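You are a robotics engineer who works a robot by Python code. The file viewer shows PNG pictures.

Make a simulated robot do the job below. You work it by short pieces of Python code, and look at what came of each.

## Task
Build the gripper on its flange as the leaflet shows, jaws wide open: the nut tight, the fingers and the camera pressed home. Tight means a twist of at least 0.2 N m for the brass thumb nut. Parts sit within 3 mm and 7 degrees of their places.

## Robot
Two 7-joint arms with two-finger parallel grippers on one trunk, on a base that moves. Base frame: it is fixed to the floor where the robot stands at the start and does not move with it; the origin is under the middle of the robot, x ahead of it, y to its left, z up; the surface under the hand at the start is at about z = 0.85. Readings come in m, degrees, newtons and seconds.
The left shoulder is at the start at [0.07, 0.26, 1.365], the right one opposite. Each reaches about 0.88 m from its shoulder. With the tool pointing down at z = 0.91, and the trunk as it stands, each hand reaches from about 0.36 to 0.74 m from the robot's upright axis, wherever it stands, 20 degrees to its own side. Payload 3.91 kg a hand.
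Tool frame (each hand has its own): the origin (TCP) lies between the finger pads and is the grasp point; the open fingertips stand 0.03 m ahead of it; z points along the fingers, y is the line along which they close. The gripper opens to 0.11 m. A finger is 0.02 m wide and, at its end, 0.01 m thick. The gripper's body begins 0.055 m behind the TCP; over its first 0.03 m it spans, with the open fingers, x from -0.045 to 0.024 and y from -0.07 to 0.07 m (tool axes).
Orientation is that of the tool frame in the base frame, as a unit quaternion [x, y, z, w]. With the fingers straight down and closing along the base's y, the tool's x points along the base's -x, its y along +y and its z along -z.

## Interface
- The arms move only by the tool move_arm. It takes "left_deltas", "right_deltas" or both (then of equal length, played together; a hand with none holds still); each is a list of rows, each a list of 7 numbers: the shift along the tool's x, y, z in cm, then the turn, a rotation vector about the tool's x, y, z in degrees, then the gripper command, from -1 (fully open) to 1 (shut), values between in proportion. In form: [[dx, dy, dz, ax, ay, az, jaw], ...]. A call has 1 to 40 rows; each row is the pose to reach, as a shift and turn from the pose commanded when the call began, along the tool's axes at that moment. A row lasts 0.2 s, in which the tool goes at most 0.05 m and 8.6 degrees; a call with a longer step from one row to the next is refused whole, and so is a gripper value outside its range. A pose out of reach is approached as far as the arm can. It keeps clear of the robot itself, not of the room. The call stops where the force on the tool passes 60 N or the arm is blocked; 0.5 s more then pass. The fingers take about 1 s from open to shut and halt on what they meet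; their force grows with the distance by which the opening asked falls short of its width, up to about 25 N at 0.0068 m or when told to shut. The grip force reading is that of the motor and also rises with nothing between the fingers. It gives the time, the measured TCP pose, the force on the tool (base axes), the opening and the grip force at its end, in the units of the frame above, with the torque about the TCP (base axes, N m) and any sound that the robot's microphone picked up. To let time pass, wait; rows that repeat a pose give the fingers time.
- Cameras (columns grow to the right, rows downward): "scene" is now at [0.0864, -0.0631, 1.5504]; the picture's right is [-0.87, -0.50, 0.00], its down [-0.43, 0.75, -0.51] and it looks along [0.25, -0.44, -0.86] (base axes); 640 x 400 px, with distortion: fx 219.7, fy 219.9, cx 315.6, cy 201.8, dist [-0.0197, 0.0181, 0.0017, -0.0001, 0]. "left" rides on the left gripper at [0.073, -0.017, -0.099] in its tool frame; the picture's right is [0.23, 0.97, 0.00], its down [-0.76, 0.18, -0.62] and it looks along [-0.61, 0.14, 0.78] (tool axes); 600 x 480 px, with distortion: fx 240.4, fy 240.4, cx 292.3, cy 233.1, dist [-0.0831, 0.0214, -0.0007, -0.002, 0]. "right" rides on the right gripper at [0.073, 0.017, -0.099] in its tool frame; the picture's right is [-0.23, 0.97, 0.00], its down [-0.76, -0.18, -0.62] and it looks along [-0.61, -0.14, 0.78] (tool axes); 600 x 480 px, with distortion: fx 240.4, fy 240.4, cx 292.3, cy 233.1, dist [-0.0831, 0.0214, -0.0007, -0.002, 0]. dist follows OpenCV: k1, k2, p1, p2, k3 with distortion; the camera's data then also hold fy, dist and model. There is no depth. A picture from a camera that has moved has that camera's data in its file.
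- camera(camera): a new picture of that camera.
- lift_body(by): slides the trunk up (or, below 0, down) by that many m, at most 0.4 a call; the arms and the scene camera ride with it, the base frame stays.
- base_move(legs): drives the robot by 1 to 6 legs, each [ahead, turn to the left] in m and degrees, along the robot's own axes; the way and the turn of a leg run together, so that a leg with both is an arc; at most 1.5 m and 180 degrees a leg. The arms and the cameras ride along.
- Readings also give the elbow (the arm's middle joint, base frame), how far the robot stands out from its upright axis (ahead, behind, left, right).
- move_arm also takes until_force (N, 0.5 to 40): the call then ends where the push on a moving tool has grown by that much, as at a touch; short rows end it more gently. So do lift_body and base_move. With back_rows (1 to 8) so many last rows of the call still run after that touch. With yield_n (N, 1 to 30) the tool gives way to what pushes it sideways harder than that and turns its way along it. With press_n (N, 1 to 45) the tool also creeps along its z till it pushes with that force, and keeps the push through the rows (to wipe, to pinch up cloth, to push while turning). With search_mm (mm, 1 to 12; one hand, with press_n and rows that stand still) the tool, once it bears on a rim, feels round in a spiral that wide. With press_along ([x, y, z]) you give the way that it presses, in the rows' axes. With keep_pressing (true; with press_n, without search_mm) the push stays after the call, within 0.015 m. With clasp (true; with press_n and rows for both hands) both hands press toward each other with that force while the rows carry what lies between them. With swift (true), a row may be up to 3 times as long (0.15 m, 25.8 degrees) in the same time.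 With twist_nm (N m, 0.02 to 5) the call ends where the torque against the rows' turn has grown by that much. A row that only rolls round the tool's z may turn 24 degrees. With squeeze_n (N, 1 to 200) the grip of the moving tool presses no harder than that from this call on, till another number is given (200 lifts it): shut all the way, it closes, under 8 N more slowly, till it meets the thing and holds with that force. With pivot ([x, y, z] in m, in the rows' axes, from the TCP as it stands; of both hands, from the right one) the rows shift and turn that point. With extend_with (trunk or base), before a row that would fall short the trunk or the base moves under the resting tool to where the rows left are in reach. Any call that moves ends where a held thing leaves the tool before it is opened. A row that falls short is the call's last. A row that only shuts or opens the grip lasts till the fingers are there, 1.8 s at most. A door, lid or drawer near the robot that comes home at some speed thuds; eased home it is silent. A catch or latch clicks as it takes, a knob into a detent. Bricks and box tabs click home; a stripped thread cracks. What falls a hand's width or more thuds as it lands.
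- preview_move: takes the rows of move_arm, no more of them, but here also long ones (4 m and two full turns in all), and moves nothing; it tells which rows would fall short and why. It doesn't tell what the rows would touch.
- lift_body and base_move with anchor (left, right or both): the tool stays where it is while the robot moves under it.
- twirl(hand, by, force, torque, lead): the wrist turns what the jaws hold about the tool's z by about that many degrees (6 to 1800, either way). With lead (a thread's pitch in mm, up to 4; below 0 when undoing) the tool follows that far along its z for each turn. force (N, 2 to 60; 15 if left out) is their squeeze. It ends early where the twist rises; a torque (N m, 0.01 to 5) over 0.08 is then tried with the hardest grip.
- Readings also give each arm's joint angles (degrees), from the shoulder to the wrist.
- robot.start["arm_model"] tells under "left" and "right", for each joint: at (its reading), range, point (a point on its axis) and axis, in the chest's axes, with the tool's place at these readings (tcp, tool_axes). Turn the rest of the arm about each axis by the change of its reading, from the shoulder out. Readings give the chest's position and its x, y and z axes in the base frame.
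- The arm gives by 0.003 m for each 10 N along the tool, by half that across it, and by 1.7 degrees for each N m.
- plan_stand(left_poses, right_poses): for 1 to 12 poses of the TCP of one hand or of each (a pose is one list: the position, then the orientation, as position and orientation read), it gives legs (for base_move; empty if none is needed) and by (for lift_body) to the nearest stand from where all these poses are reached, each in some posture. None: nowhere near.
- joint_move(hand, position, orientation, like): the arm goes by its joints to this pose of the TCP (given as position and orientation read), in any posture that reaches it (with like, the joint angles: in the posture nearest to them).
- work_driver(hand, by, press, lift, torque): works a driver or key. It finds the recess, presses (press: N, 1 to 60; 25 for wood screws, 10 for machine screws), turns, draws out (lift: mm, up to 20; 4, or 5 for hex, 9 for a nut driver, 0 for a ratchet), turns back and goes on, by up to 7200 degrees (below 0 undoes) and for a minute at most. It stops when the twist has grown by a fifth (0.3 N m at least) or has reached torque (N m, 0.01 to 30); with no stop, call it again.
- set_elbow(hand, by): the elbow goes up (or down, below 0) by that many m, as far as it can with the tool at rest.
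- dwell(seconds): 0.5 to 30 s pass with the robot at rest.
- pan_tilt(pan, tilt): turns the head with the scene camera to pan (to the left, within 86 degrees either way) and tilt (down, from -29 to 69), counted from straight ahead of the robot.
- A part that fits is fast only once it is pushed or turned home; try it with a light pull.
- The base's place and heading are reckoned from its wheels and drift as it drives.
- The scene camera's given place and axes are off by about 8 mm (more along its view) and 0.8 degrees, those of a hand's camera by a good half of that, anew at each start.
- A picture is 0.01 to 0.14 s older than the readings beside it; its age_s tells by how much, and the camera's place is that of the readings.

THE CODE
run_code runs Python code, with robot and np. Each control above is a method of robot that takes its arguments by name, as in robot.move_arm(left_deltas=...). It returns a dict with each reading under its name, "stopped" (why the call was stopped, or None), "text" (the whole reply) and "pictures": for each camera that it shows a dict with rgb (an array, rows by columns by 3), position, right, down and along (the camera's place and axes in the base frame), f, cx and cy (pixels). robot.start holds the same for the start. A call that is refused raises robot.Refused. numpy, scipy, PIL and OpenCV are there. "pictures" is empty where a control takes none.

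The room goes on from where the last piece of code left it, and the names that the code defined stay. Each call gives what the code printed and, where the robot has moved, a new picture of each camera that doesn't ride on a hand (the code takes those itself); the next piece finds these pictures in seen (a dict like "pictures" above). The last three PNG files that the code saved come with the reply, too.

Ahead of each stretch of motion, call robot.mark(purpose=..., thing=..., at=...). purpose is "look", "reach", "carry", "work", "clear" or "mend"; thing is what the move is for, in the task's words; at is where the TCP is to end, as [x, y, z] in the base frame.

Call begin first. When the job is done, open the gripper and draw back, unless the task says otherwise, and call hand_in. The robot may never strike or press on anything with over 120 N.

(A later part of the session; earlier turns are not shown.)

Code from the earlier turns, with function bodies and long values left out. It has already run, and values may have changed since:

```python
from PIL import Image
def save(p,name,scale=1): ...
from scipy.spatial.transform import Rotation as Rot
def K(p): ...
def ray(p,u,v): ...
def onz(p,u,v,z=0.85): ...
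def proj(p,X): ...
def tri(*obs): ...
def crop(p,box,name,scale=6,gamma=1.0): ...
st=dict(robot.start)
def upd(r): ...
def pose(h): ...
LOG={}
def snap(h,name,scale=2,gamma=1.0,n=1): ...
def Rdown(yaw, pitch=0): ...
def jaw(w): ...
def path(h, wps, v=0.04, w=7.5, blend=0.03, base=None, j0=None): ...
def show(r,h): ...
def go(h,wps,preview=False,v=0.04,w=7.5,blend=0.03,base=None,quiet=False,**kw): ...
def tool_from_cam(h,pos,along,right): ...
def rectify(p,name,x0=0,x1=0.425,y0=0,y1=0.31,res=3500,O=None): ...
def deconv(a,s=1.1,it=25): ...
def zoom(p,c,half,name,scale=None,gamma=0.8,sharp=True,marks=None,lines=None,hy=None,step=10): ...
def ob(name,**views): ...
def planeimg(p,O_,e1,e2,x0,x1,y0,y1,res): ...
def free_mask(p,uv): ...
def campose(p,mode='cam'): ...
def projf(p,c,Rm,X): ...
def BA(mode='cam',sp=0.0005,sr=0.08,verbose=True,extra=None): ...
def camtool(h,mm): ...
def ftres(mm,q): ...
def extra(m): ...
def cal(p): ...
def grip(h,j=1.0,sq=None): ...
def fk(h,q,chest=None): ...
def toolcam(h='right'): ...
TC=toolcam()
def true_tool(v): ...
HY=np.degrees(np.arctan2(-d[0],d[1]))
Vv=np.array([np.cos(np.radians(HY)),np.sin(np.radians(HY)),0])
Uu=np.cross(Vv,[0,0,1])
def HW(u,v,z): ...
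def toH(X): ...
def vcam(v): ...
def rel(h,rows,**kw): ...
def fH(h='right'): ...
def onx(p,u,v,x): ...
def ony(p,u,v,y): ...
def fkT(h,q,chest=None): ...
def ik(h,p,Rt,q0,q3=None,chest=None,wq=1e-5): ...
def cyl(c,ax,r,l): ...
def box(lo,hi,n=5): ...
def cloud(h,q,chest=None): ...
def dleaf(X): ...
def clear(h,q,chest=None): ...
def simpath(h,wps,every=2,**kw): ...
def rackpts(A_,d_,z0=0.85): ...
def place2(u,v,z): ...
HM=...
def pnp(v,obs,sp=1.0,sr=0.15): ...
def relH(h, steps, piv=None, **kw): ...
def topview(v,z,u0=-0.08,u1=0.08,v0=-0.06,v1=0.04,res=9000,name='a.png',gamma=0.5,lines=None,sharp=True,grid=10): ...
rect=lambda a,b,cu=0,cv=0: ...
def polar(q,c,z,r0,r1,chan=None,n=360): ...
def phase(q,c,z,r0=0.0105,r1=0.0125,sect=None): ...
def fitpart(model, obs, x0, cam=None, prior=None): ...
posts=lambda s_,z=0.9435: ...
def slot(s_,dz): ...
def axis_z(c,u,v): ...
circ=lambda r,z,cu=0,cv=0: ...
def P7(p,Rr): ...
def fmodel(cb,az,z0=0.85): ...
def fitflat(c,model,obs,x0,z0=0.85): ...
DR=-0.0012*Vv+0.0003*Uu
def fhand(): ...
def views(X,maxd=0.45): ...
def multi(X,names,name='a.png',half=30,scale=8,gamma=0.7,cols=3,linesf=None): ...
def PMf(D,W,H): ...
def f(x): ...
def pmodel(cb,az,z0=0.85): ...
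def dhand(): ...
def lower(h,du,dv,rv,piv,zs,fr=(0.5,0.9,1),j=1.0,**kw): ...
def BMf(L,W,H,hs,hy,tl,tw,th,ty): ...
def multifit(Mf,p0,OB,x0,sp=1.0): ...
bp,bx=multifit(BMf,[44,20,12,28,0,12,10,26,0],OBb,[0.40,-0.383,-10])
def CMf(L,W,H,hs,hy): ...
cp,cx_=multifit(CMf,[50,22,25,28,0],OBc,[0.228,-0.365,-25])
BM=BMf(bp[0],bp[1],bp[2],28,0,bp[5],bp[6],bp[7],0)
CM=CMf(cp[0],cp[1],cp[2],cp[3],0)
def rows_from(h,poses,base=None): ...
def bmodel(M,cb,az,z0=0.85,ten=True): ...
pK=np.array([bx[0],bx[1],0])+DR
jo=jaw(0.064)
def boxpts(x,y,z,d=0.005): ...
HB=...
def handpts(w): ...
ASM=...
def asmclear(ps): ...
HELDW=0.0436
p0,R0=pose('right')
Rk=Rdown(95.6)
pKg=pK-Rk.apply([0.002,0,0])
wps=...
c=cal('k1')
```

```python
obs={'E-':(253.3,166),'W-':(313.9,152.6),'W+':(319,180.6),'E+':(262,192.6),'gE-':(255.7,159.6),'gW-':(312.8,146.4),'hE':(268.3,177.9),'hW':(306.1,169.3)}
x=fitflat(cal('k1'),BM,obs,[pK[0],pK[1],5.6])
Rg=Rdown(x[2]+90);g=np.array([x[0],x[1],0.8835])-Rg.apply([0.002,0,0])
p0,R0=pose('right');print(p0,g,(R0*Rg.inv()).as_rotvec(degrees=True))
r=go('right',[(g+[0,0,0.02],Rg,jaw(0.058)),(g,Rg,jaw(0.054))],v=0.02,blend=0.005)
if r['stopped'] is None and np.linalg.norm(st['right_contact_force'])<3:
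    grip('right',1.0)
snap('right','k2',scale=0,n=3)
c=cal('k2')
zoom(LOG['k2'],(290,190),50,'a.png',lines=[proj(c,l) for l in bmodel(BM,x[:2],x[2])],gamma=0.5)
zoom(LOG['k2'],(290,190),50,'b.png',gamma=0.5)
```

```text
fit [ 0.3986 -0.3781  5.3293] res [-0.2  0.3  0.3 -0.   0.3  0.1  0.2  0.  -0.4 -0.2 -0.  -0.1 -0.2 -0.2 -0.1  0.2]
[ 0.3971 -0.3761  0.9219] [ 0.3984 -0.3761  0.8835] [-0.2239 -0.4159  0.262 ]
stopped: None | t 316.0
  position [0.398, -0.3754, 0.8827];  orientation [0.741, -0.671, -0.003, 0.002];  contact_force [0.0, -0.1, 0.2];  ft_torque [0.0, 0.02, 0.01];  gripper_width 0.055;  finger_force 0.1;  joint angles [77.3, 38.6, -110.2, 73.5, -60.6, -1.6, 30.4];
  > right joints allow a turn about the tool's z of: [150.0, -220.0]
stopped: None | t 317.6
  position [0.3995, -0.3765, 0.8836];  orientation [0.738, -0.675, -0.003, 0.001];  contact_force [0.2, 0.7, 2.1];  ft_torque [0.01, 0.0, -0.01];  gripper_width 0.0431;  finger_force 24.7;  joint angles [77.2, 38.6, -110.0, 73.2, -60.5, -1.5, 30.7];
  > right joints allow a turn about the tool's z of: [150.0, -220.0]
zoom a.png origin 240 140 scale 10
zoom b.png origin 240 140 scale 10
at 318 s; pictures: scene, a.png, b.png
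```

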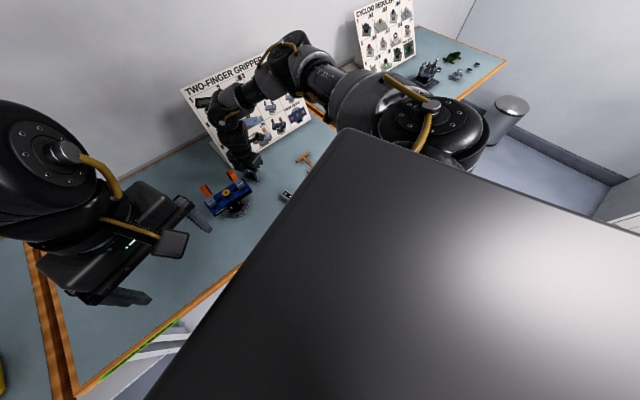

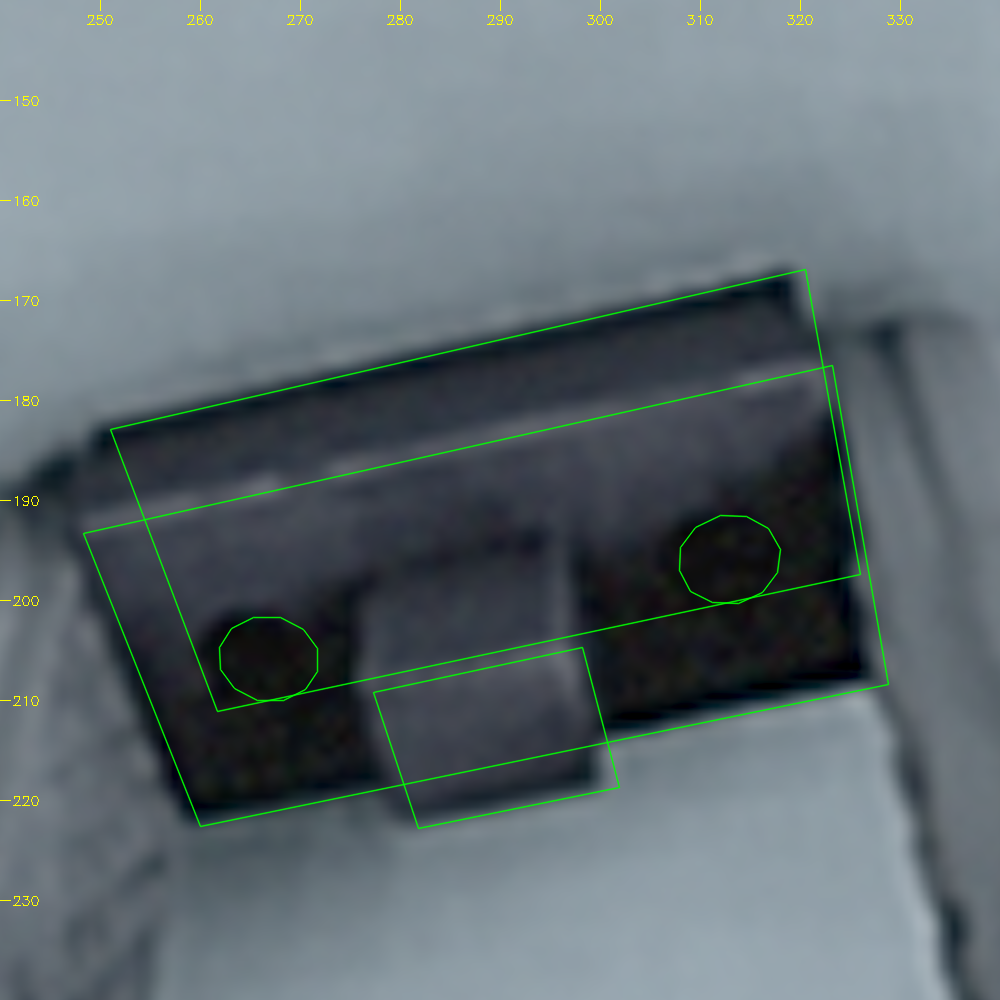

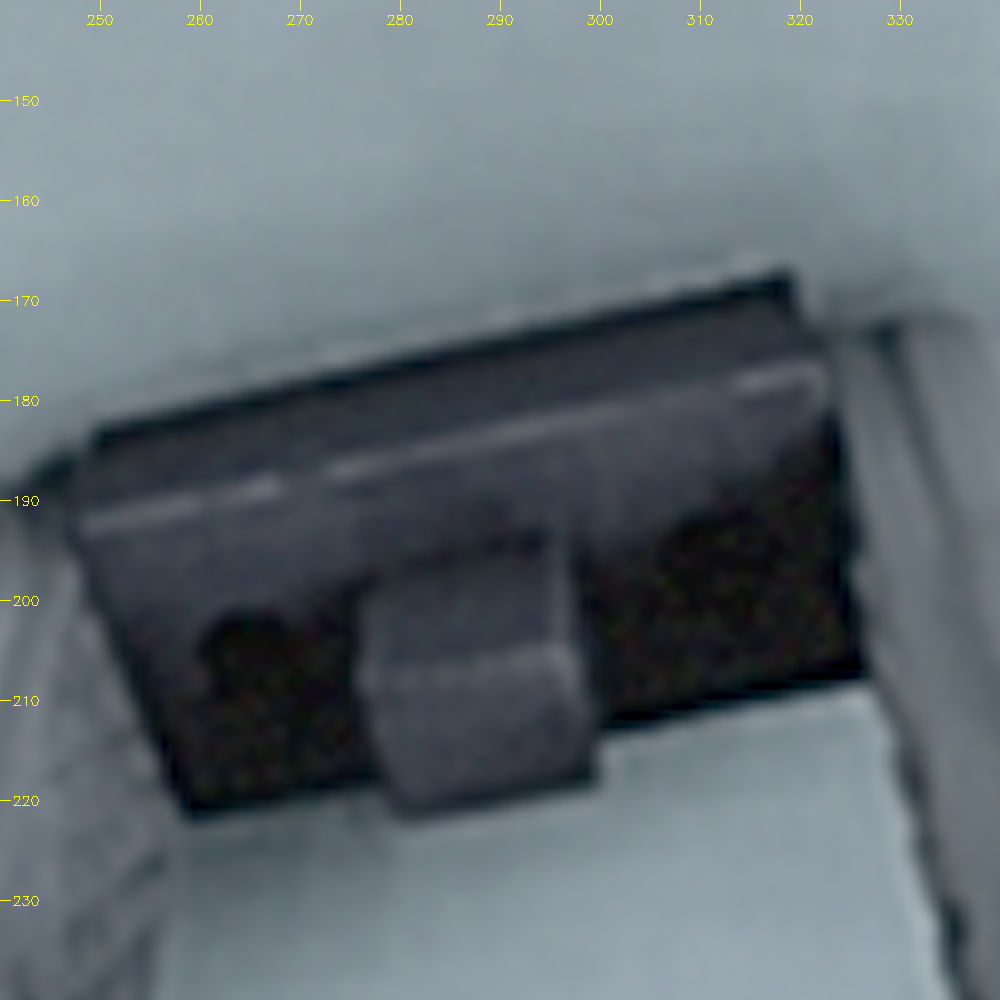

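```python
obs={'E-':(246.8,192.2),'W-':(322.4,176),'W+':(327.3,208),'E+':(258.5,222.4),'gE-':(249.3,182.7),'gW-':(319.6,166.6),'tE-':(275.8,208.3),'tW-':(297.2,204.3),'tW+':(300.3,218.7),'tE+':(280,222.5)}
RK0=Rot.from_matrix(np.array([[0,-1,0],[-1,0,0],[0,0,-1.]]))
k_t,k_R=fitpart(BM,obs,(np.array([0.002,0,0.0335]),RK0),prior=[3,0.7,1,0.5,0.5,0.7])
print(k_t,k_R.as_matrix().round(3))
def khand(M=None,ten=True): return [proj(TC,k_t+k_R.apply(l)) for l in bmodel(M or BM,[0,0],0,0,ten)]
HB['held']=k_t+k_R.apply(boxpts((-0.022,0.022),(-0.011,0.011),(0,0.013)))
Rp=Rdown(HY+180)
tgt=HW(0,-0.0422,0.985)-Rp.apply([k_t[0],k_t[1],0])+DR
p0,R0=pose('right')
wps=[(p0+[0,0,0.06],R0,1),(HW(0.125,0.0,0.99),Rdown(112),1),(HW(0.085,-0.062,1.0),Rdown(138),1),(tgt+[0,0,0.008]-0.004*Vv,Rp,1),(tgt,Rp,1)]
simpath('right',wps);asmclear(path('right',wps,v=0.01,w=2))
r=go('right',wps,preview=True)
```

```text
part d [ 0.33  0.21 -0.38  0.29 -0.07  0.16] rms 0.24
[0.0023 0.0002 0.0331] [[ 0.003 -1.     0.001]
 [-1.    -0.003  0.005]
 [-0.005 -0.001 -1.   ]]
13 end q [  89.   32. -110.  105.  -71.   -6.    2.] leaflet {'hand': 54, 'neck': 104, 'j6': 109, 'j5': 136, 'fore': 179, 'elbow': 315} wall 277
{'fing-padR': np.float64(6.2), 'fing-finR': np.float64(7.2), 'back-finR': np.float64(14.4), 'body-hous': np.float64(18.6), 'fing-padL': np.float64(21.5), 'fing-finL': np.float64(21.5), 'held-finR': np.float64(21.7)}
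13 every row is in reach
at 318 s; pictures: scene
```

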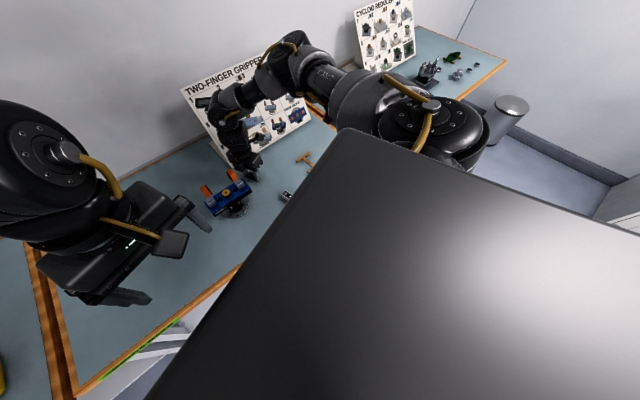

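```python
wps=[(p0+[0,0,0.06],R0,1),(HW(0.128,-0.005,0.99),Rdown(118),1),(HW(0.085,-0.078,1.0),Rdown(150),1),(tgt+[0,0,0.008]-0.008*Vv+0.01*Uu,Rp,1),(tgt,Rp,1)]
asmclear(path('right',wps,v=0.01,w=1.875));asmclear(path('right',wps))
r=go('right',wps,preview=True)
if 'every row' in r['text']:
    robot.mark(purpose='carry',thing='camera bracket',at=[float(tgt[0]),float(tgt[1]),0.939])
    go('right',wps)
    snap('right','k3',scale=0,n=3)
    c=cal('k3')
    mk=[proj(c,HW(*HM[k])+DR)[0] for k in ['pFL','pFR','pNR','pNL','hR','hL','spR','spL']]
    print(np.round(mk,1))
    zoom(LOG['k3'],(285,140),125,'a.png',hy=100,lines=khand(),marks=mk,gamma=0.6,scale=5)
    zoom(LOG['k3'],(285,175),50,'b.png',gamma=0.5)
```

```text
{'fing-finR': np.float64(8.1), 'fing-padR': np.float64(13.2), 'back-finR': np.float64(14.4), 'body-hous': np.float64(18.6), 'fing-padL': np.float64(21.5), 'fing-finL': np.float64(21.5), 'back-padR': np.float64(23.0)}
{'fing-finR': np.float64(9.3), 'fing-padR': np.float64(14.2), 'back-finR': np.float64(14.4), 'fing-padL': np.float64(21.5), 'fing-finL': np.float64(21.5), 'back-padR': np.float64(23.0), 'held-nut': np.float64(23.1)}
14 every row is in reach
stopped: None | t 320.9
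  position [0.334, -0.2321, 0.9835];  orientation [0.986, -0.166, 0.0, 0.001];  contact_force [-0.1, -0.2, 0.2];  ft_torque [0.03, 0.01, -0.01];  gripper_width 0.0431;  finger_force 24.9;  joint angles [91.8, 31.2, -113.0, 106.6, -68.5, -4.8, 3.1];
  > right joints allow a turn about the tool's z of: [170.0, -180.0]
[[139.9  92.6]
 [386.5  21.6]
 [387.8 128.2]
 [183.9 175.7]
 [378.6  82.4]
 [170.8 135.9]
 [304.4 163.7]
 [267.2 172. ]]
zoom a.png origin 160 40 scale 5
zoom b.png origin 235 125 scale 10
at 321 s; pictures: scene, a.png, b.png
```

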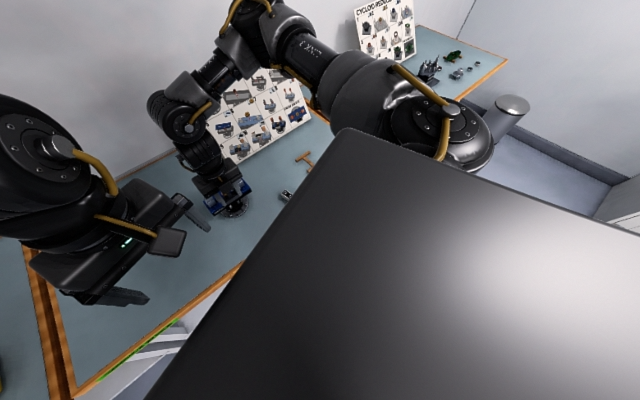

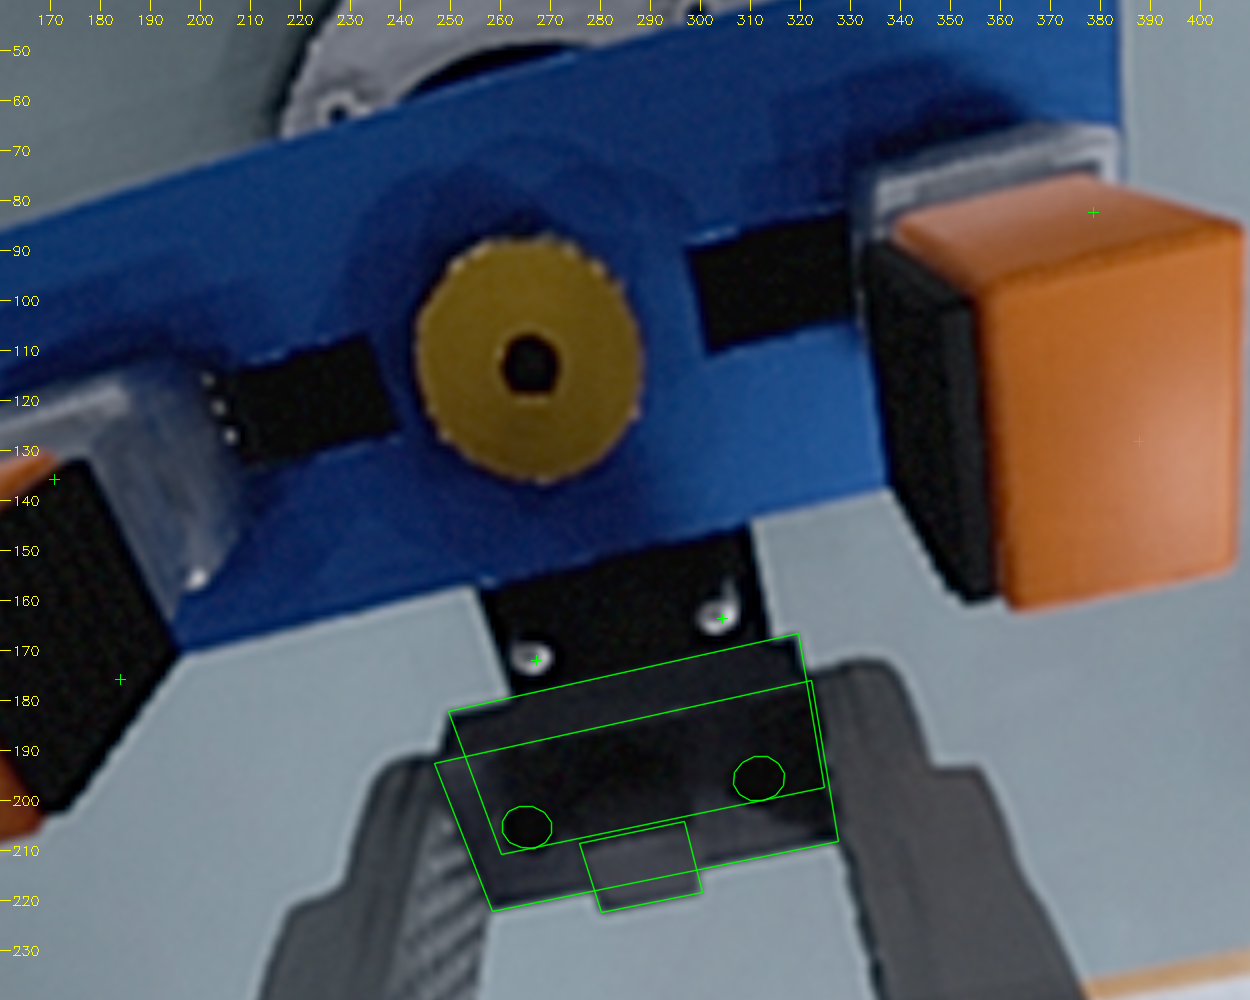

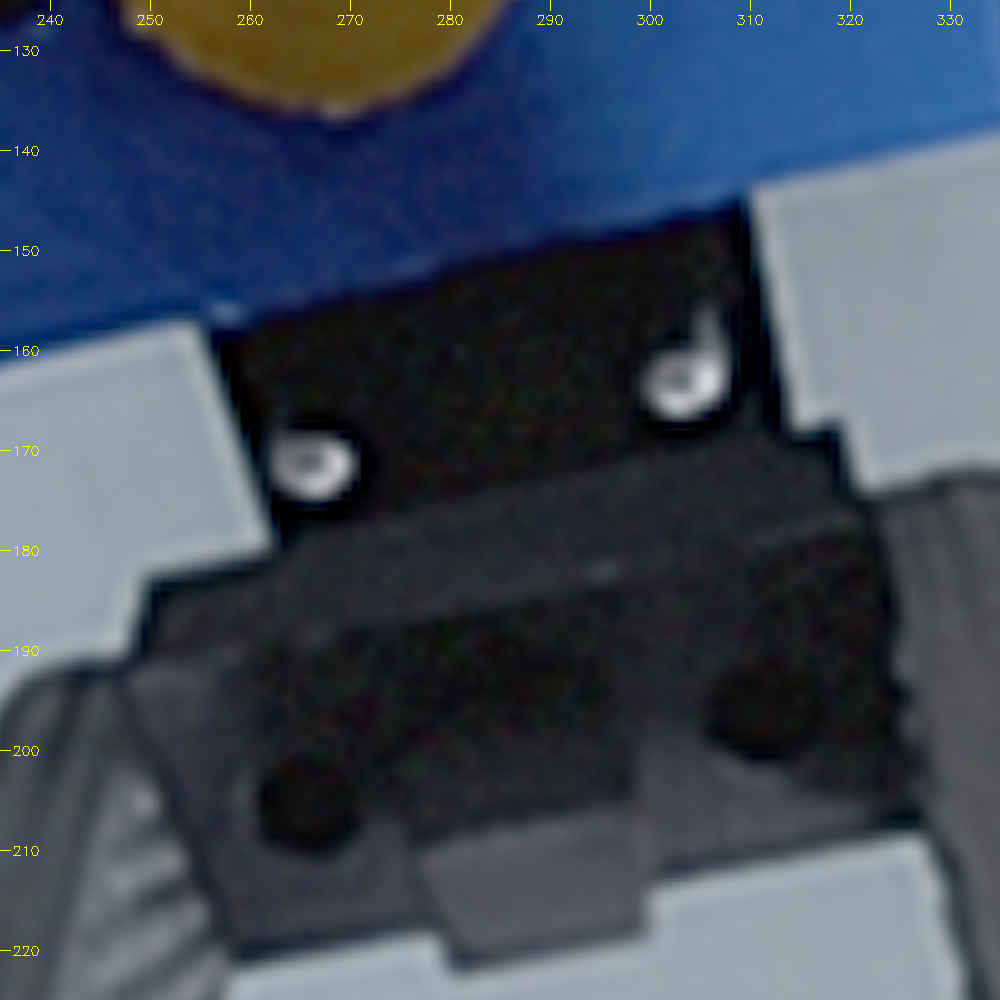

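```python
a=zoom(LOG['k3'],(142,95),20,None,scale=12,gamma=0.6);b=zoom(LOG['k3'],(384,22),20,None,scale=12,gamma=0.6)
Image.fromarray(np.hstack([a,b])).save('a.png')
crop(LOG['k3'],(0,0,600,480),'b.png',2,0.7)
```

```text
zoom None origin 122 75 scale 12
zoom None origin 364 2 scale 12
at 321 s; pictures: a.png, b.png
```

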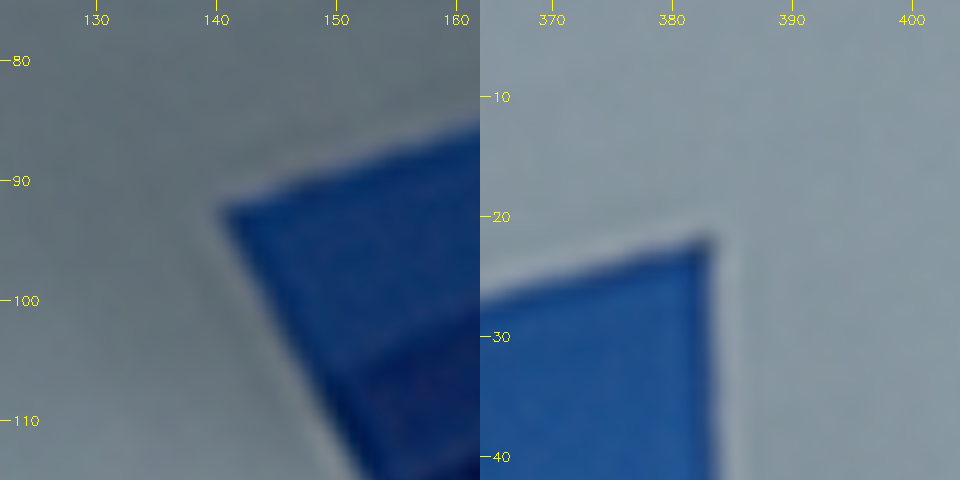

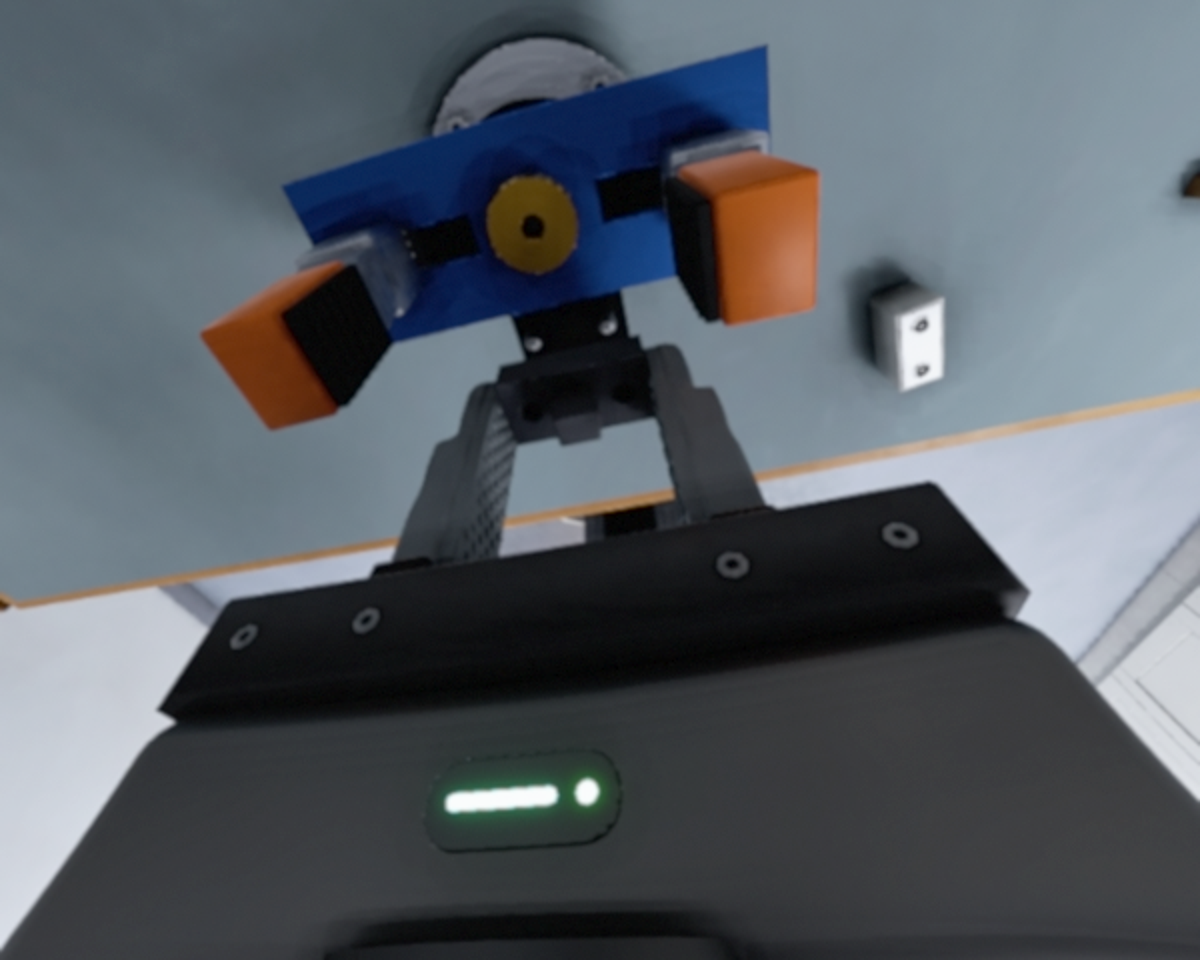

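```python
t,Rr=pnp('k3',{'pFL':(139.8,92.1),'pFR':(384,21.3),'spL':(266.2,171.2),'spR':(303.4,162.9),(0,0,0.939):(265.8,112.3)},sp=1.5)
c=cal('k3')
obs={'gE-':(249.3,182.6),'gW-':(319.5,166.6),'hE':(265.6,205.2),'hW':(311.6,196),'tW+':(300,218.6),'tE+':(280,222.3),'E+':(258,221.8)}
k_t2,k_R2=fitpart(BM,obs,(k_t,k_R),prior=[1,0.7,0.5,0.5,0.5,0.7])
for e in('hE','hW'):
    q=BM[e]*[1,1,0];print(e,np.round(toH(t+Rr.apply(k_t2+k_R2.apply(q)))*1e3,2))
print('pins',[np.round(toH(onz(c,*uv,z=0.9195))*1e3,2) for uv in[(266.2,171.2),(303.4,162.9)]])
print('rot err',(Rr*k_R2*Rot.from_euler('z',-(HY+90),degrees=True)).as_rotvec(degrees=True))
for z_ in(0.900,0.905,0.91): print(z_,[np.round(toH(onz(c,*uv,z=z_))*1e3,1) for uv in[(255,157),(262,179.5),(310.3,144.5),(314,167)]])
```

```text
pnp d [ 0.58 -0.64  1.32 -0.03 -0.06 -0.03] res [-0.1 -0.1  0.1 -0.1 -0.  -0.1 -0.2 -0.2  0.1  0.5]
part d [-0.03 -0.09  0.06 -0.1   0.03  0.13] rms 0.24
hE [-11.91 -44.47 951.66]
hW [ 16.09 -44.54 951.63]
pins [array([-14.03, -42.3 , 919.5 ]), array([ 14.1 , -42.39, 919.5 ])]
rot err [ 0.0553 -0.0658 -0.1432]
0.9 [array([-23.1, -36.5, 900. ]), array([-23.5, -56.6, 900. ]), array([ 21.7, -36.9, 900. ]), array([ 21.3, -55.8, 900. ])]
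0.905 [array([-22. , -34.8, 905. ]), array([-22.4, -54.4, 905. ]), array([ 21.7, -35.2, 905. ]), array([ 21.2, -53.6, 905. ])]
0.91 [array([-20.8, -33.2, 910. ]), array([-21.2, -52.2, 910. ]), array([ 21.6, -33.5, 910. ]), array([ 21.2, -51.4, 910. ])]
at 321 s; pictures: none, as the robot has not moved
```

```python
r=lower('right',-2.05,2.1,[-0.05,0.05,0.1],k_t,[5,10,15,20,25,29,33,37,41,45,48,50],fr=(0.4,0.8,1),until_force=3.5)
snap('right','k4',scale=0,n=3)
zoom(LOG['k4'],(285,185),60,'a.png',lines=khand(),gamma=0.5)
crop(LOG['k4'],(0,0,600,480),'b.png',2,0.7)
```

```text
stopped: stopped in row 9 (right hand): the force on the tool changed by as much as was asked; the commanded pose now lies on the row's line, as far along as the tool got | t 323.1
  position [0.3371, -0.2315, 0.9517];  orientation [0.986, -0.166, 0.001, 0.001];  contact_force [0.0, 0.0, -0.3];  ft_torque [0.0, 0.0, 0.0];  gripper_width 0.0431;  finger_force 25.6;  joint angles [88.0, 30.3, -113.8, 102.7, -66.2, -7.1, 0.3];
  > right joints allow a turn about the tool's z of: [170.0, -180.0]
  > stopped in row 9 (right hand): the force on the tool changed by as much as was asked; the commanded pose now lies on the row's line, as far along as the tool got
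  H pos [ -0.1 -44.9 951.7] force UVz [ 0.   0.  -0.3]
zoom a.png origin 225 125 scale 8
at 323 s; pictures: scene, a.png, b.png
```

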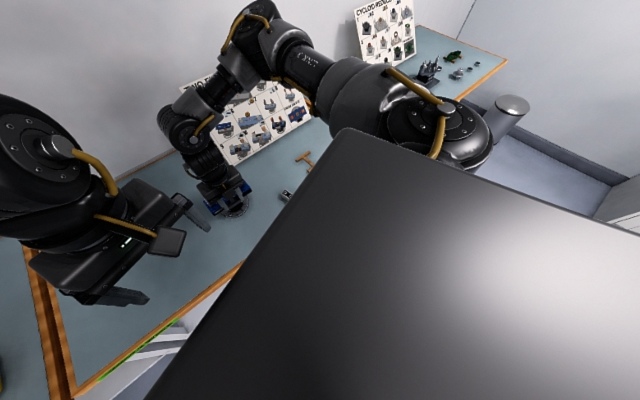

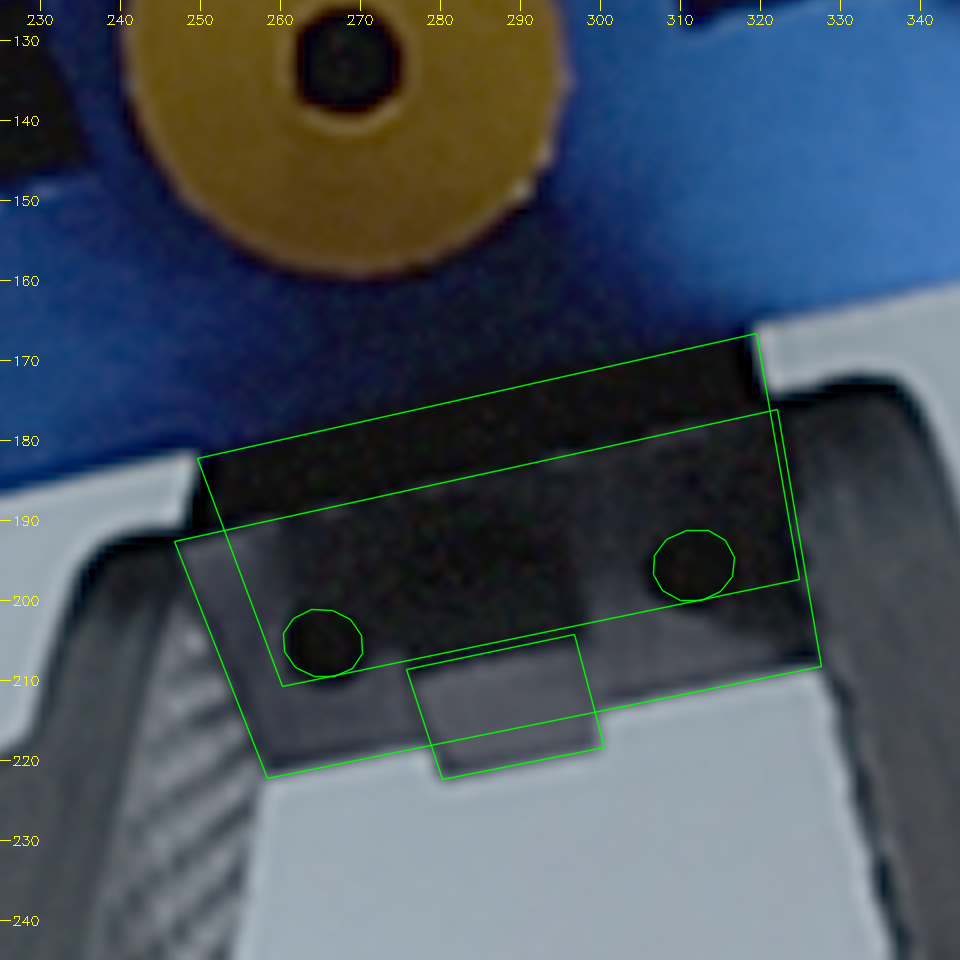

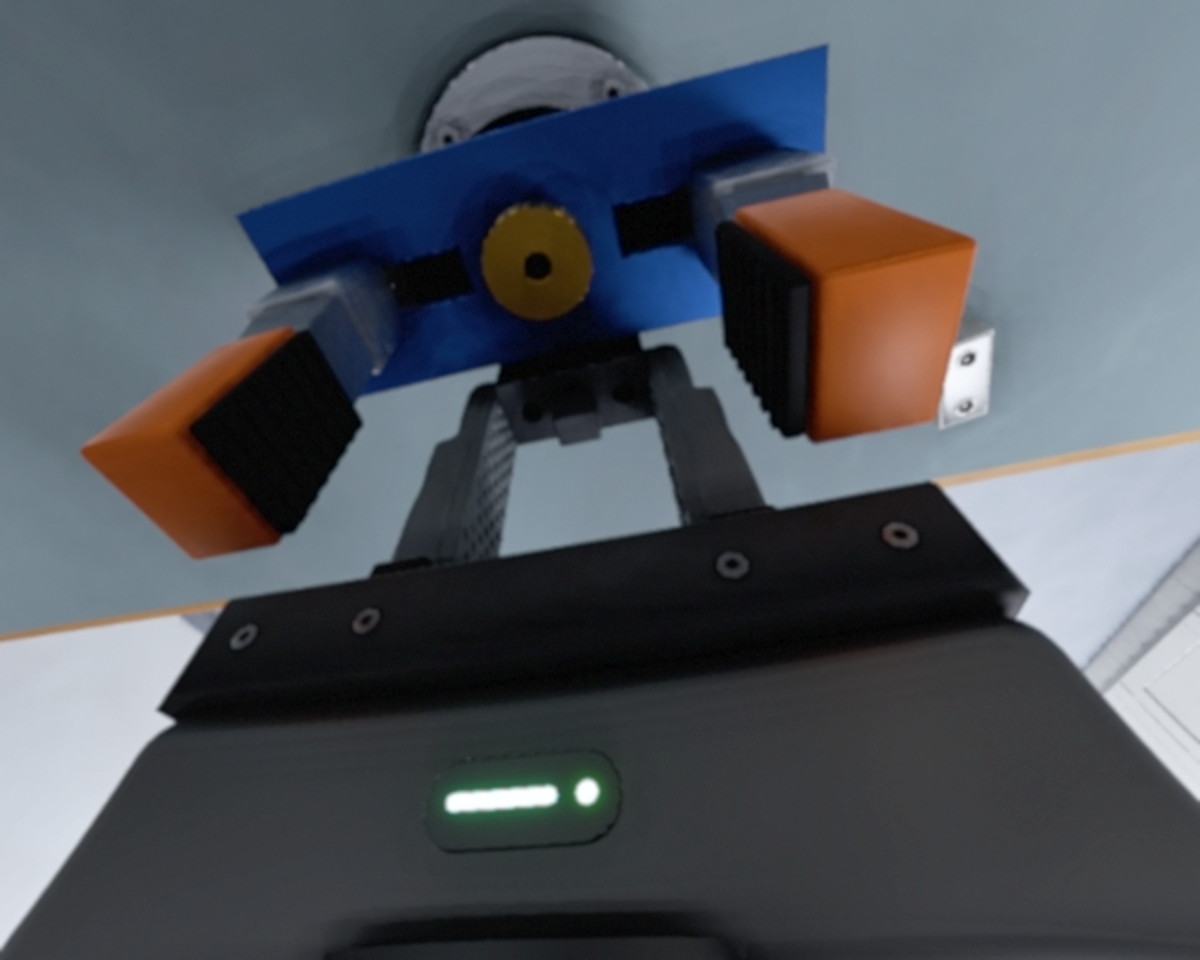

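```python
a=zoom(LOG['k4'],(120,110),20,None,scale=12,gamma=0.6);b=zoom(LOG['k4'],(412,24),20,None,scale=12,gamma=0.6);d=zoom(LOG['k4'],(268,131),40,None,scale=6,gamma=0.6)
Image.fromarray(np.hstack([a,b,d])).save('a.png')
```

```text
zoom None origin 100 90 scale 12
zoom None origin 392 4 scale 12
zoom None origin 228 91 scale 6
at 323 s; pictures: a.png
```

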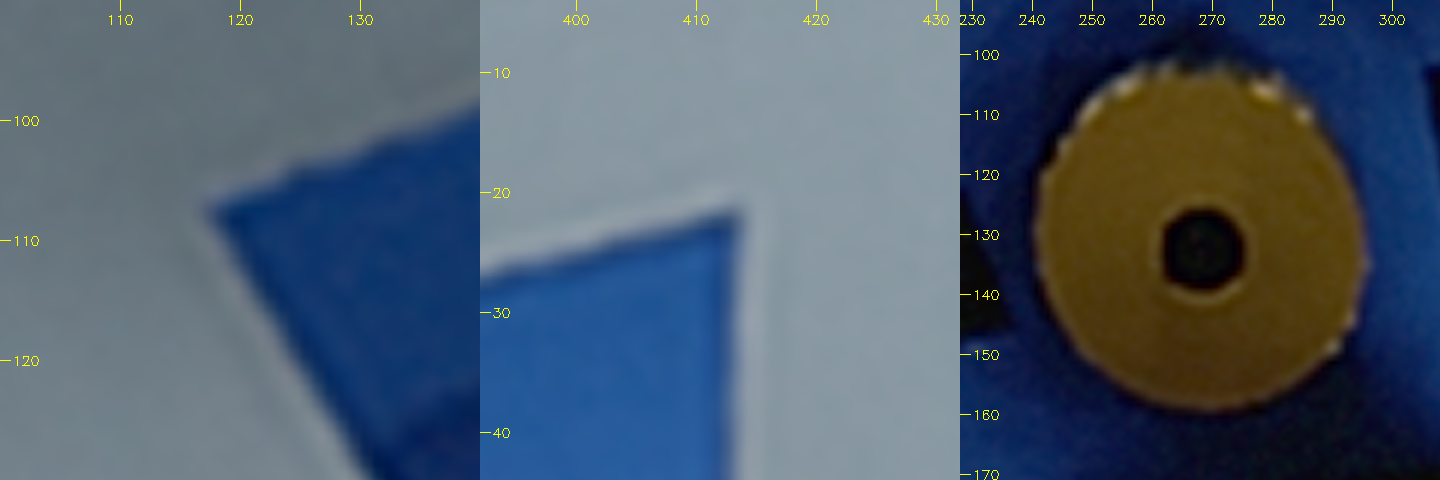

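```python
t,Rr=pnp('k4',{'pFL':(116.5,107.2),'pFR':(414.2,21.2),(0,0,0.939):(268.4,132.3)},sp=1.5)
c=cal('k4')
for e in('hE','hW'):
    q=BM[e]*[1,1,0];print(e,np.round(toH(t+Rr.apply(k_t2+k_R2.apply(q)))*1e3,2))
print('rot err',(Rr*k_R2*Rot.from_euler('z',-(HY+90),degrees=True)).as_rotvec(degrees=True))
print('cover near edge',[np.round(toH(onz(c,*uv,z=0.9255))*1e3,1) for uv in[(226,186.3),(248,181.2),(320,165.5),(344,160.3)]])
# triangulate the pin tops from pose-fitted views
P={'spR':[('k3',303.4,162.9),('f1d',324.6,60.5),('pb4',336.7,162.8)],'spL':[('k3',266.2,171.2),('f1d',330.4,99.4),('pa4',258.7,182),('pb4',340.4,186)]}
for k,o in P.items():
    X,res=tri(*[(cal(n),u,v) for n,u,v in o]);print(k,np.round(toH(X)*1e3,2),res)
multi(HW(0.014,-0.0422,0.915),['k3','f1d','pb4','pb5','f1e','h3','h5','r2f','n6'],half=14,scale=14,gamma=0.5)
```

```text
pnp d [ 1.22  0.29  1.45 -0.06 -0.   -0.11] res [ 0.1 -0.3  0.2  0.1 -0.3  0.3]
hE [-14.58 -41.38 919.99]
hW [ 13.42 -41.49 919.97]
rot err [ 0.0015 -0.1215 -0.2197]
cover near edge [array([-35.4, -27.3, 925.5]), array([-21.4, -27.4, 925.5]), array([ 21.5, -27.7, 925.5]), array([ 35.3, -27.7, 925.5])]
spR [ 14.09 -42.36 919.21] [array([-0. , -0.2]), array([ 0.2, -0.2]), array([-0. ,  0.1])]
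spL [-13.94 -42.48 919.26] [array([0.2, 0.1]), array([ 0.2, -0.4]), array([-0.2, -0.1]), array([-0.4,  0.2])]
zoom None origin 289 146 scale 14
zoom None origin 310 46 scale 14
zoom None origin 322 147 scale 14
zoom None origin 326 162 scale 14
zoom None origin 311 47 scale 14
zoom None origin 306 221 scale 14
zoom None origin 308 225 scale 14
zoom None origin 239 256 scale 14
zoom None origin 291 104 scale 14
at 323 s; pictures: a.png
```

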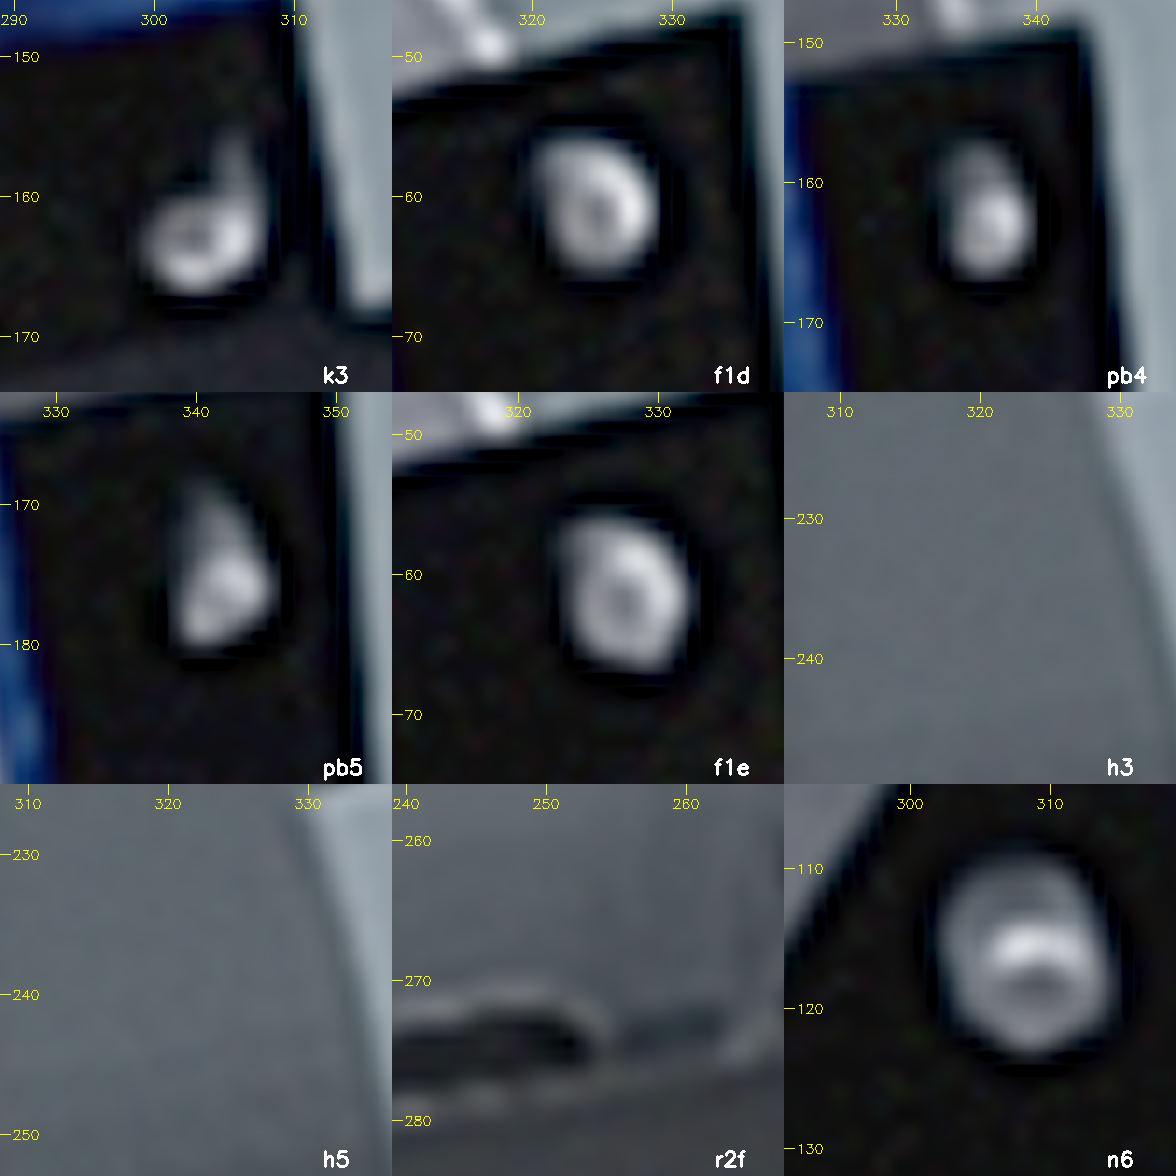

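```python
r=lower('right',0.6,-0.95,[0,0.1,0.2],k_t,[-0.3,0,2,5,8,11,14,16,18,20],fr=(0.8,1),until_force=4)
snap('right','k5',scale=0,n=3)
zoom(LOG['k5'],(285,185),60,'a.png',lines=khand(),gamma=0.5)
crop(LOG['k5'],(0,0,600,480),'b.png',2,0.7)
```

```text
stopped: stopped in row 8 (right hand): the force on the tool changed by as much as was asked; the commanded pose now lies on the row's line, as far along as the tool got | t 325.3
  position [0.3365, -0.2317, 0.94];  orientation [0.987, -0.161, 0.002, 0.0];  contact_force [1.0, -1.7, 0.0];  ft_torque [-0.04, -0.05, 0.02];  gripper_width 0.0431;  finger_force 25.0;  joint angles [86.7, 30.0, -114.1, 101.6, -65.4, -8.0, -0.9];
  > right joints allow a turn about the tool's z of: [170.0, -180.0]
  > stopped in row 8 (right hand): the force on the tool changed by as much as was asked; the commanded pose now lies on the row's line, as far along as the tool got
  H pos [  0.3 -45.4 940. ] force UVz [1.3 1.5 0. ]
zoom a.png origin 225 125 scale 8
at 325 s; pictures: scene, a.png, b.png
```

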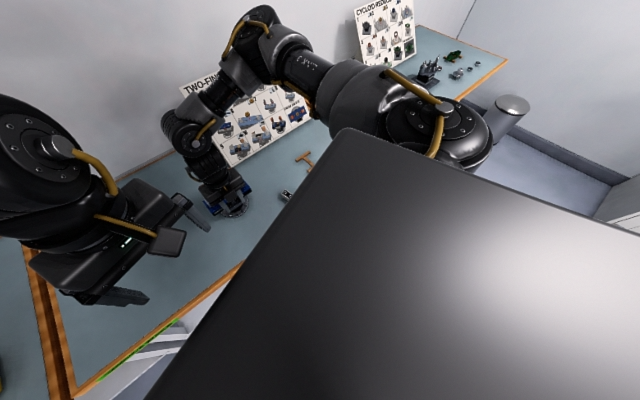

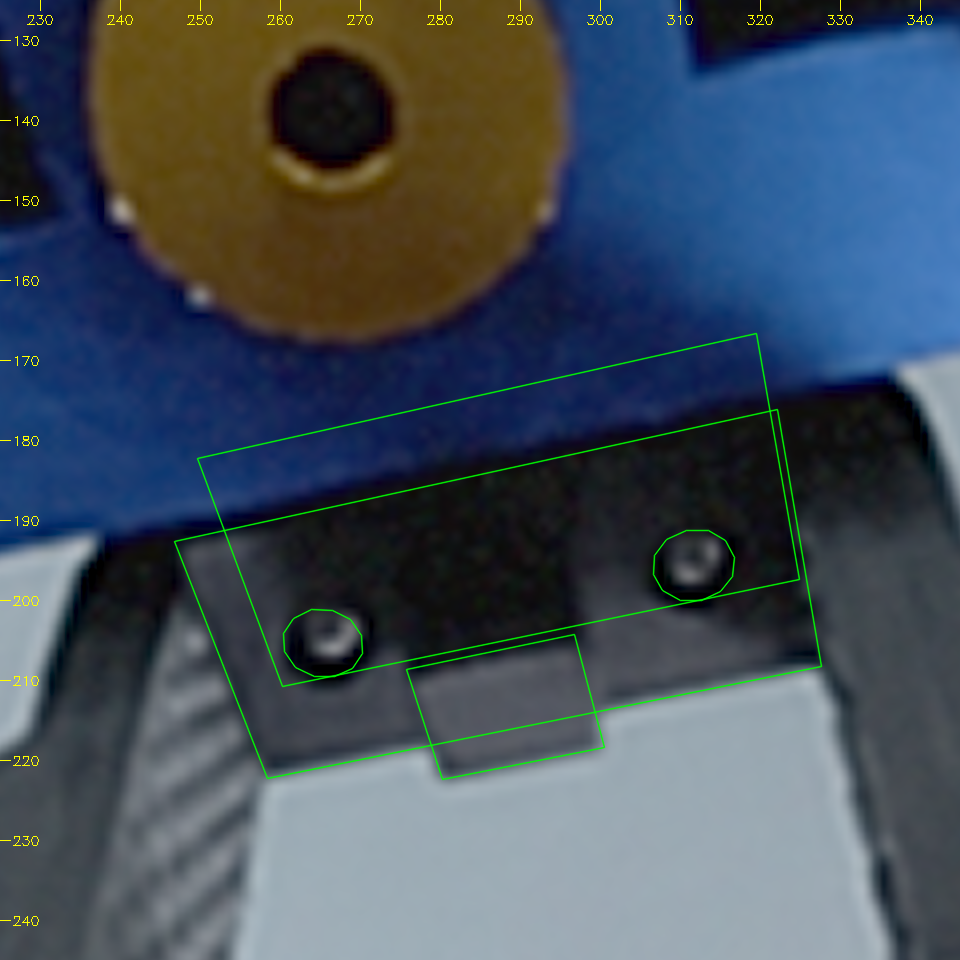

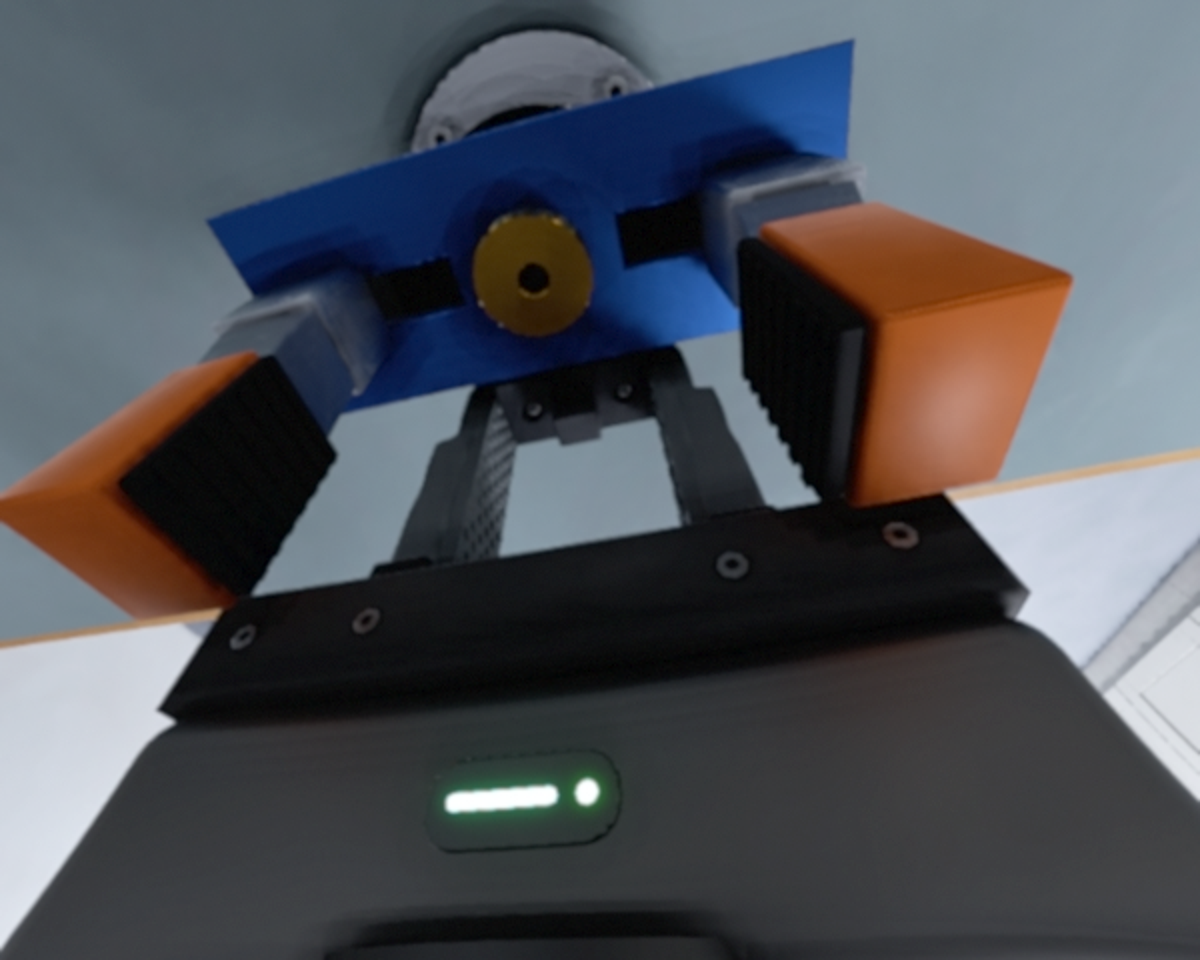

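```python
del HB['held']
ASM['brk']=((-0.022,0.022),(-0.0532,-0.0316),(0.90,0.921));ASM['ten']=((-0.006,0.006),(-0.047,-0.0375),(0.92,0.935))
pC=np.array([cx_[0],cx_[1],0])+DR*0.5
Rc=Rdown(cx_[2]+90);pCg=pC-Rc.apply([0.001,0,0])
p0,R0=pose('right');jo=jaw(0.066)
wps=[(p0+[0,0,0.036]-0.003*Vv,R0,jaw(0.058)),(HW(0.04,-0.085,0.992),Rdown(140),jo),(pCg+[0,0,0.965],Rdown(92),jo),(pCg+[0,0,0.925],Rc,jo)]
simpath('right',wps);asmclear(path('right',wps,j0=jaw(0.056)))
r=go('right',wps,preview=True)
if 'every row' in r['text']:
    robot.mark(purpose='clear',thing='camera bracket',at=[float(v) for v in p0])
    grip('right',jaw(0.056))
    robot.mark(purpose='reach',thing='camera',at=[float(pCg[0]),float(pCg[1]),0.888])
    go('right',wps)
    snap('right','m1',scale=0,n=3)
    c=cal('m1')
    zoom(LOG['m1'],(290,172),50,'a.png',lines=[proj(c,l) for l in bmodel(CM,pC,cx_[2],ten=False)],gamma=0.8)
    zoom(LOG['m1'],(290,172),50,'b.png',gamma=0.8)
```

```text
15 end q [  82.   56. -115.  120.  -64.  -19.   68.] leaflet {'hand': 164, 'neck': 235, 'j6': 252, 'j5': 261, 'fore': 285, 'elbow': 307} wall 357
{'fing-brk': np.float64(6.1), 'fing-hous': np.float64(6.3), 'body-padR': np.float64(9.5), 'body-padL': np.float64(10.7), 'fing-ten': np.float64(19.0), 'fing-finR': np.float64(21.2), 'fing-padR': np.float64(21.4)}
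15 every row is in reach
stopped: None | t 326.1
  position [0.3353, -0.2292, 0.9403];  orientation [0.987, -0.161, 0.002, 0.001];  contact_force [0.5, -0.3, -0.6];  ft_torque [-0.01, 0.01, 0.01];  gripper_width 0.0562;  finger_force 0.0;  joint angles [86.6, 29.8, -114.0, 101.8, -65.5, -8.2, -0.6];
  > right joints allow a turn about the tool's z of: [170.0, -180.0]
stopped: None | t 329.3
  position [0.2264, -0.3642, 0.9284];  orientation [-0.659, 0.753, 0.001, -0.003];  contact_force [1.1, 0.1, 0.0];  ft_torque [-0.01, 0.0, 0.01];  gripper_width 0.0662;  finger_force 0.0;  joint angles [83.6, 56.2, -115.4, 120.9, -65.0, -18.1, 68.9];
  > right joints allow a turn about the tool's z of: [100.0, -240.0]
zoom a.png origin 240 122 scale 10
zoom b.png origin 240 122 scale 10
at 329 s; pictures: scene, a.png, b.png
```

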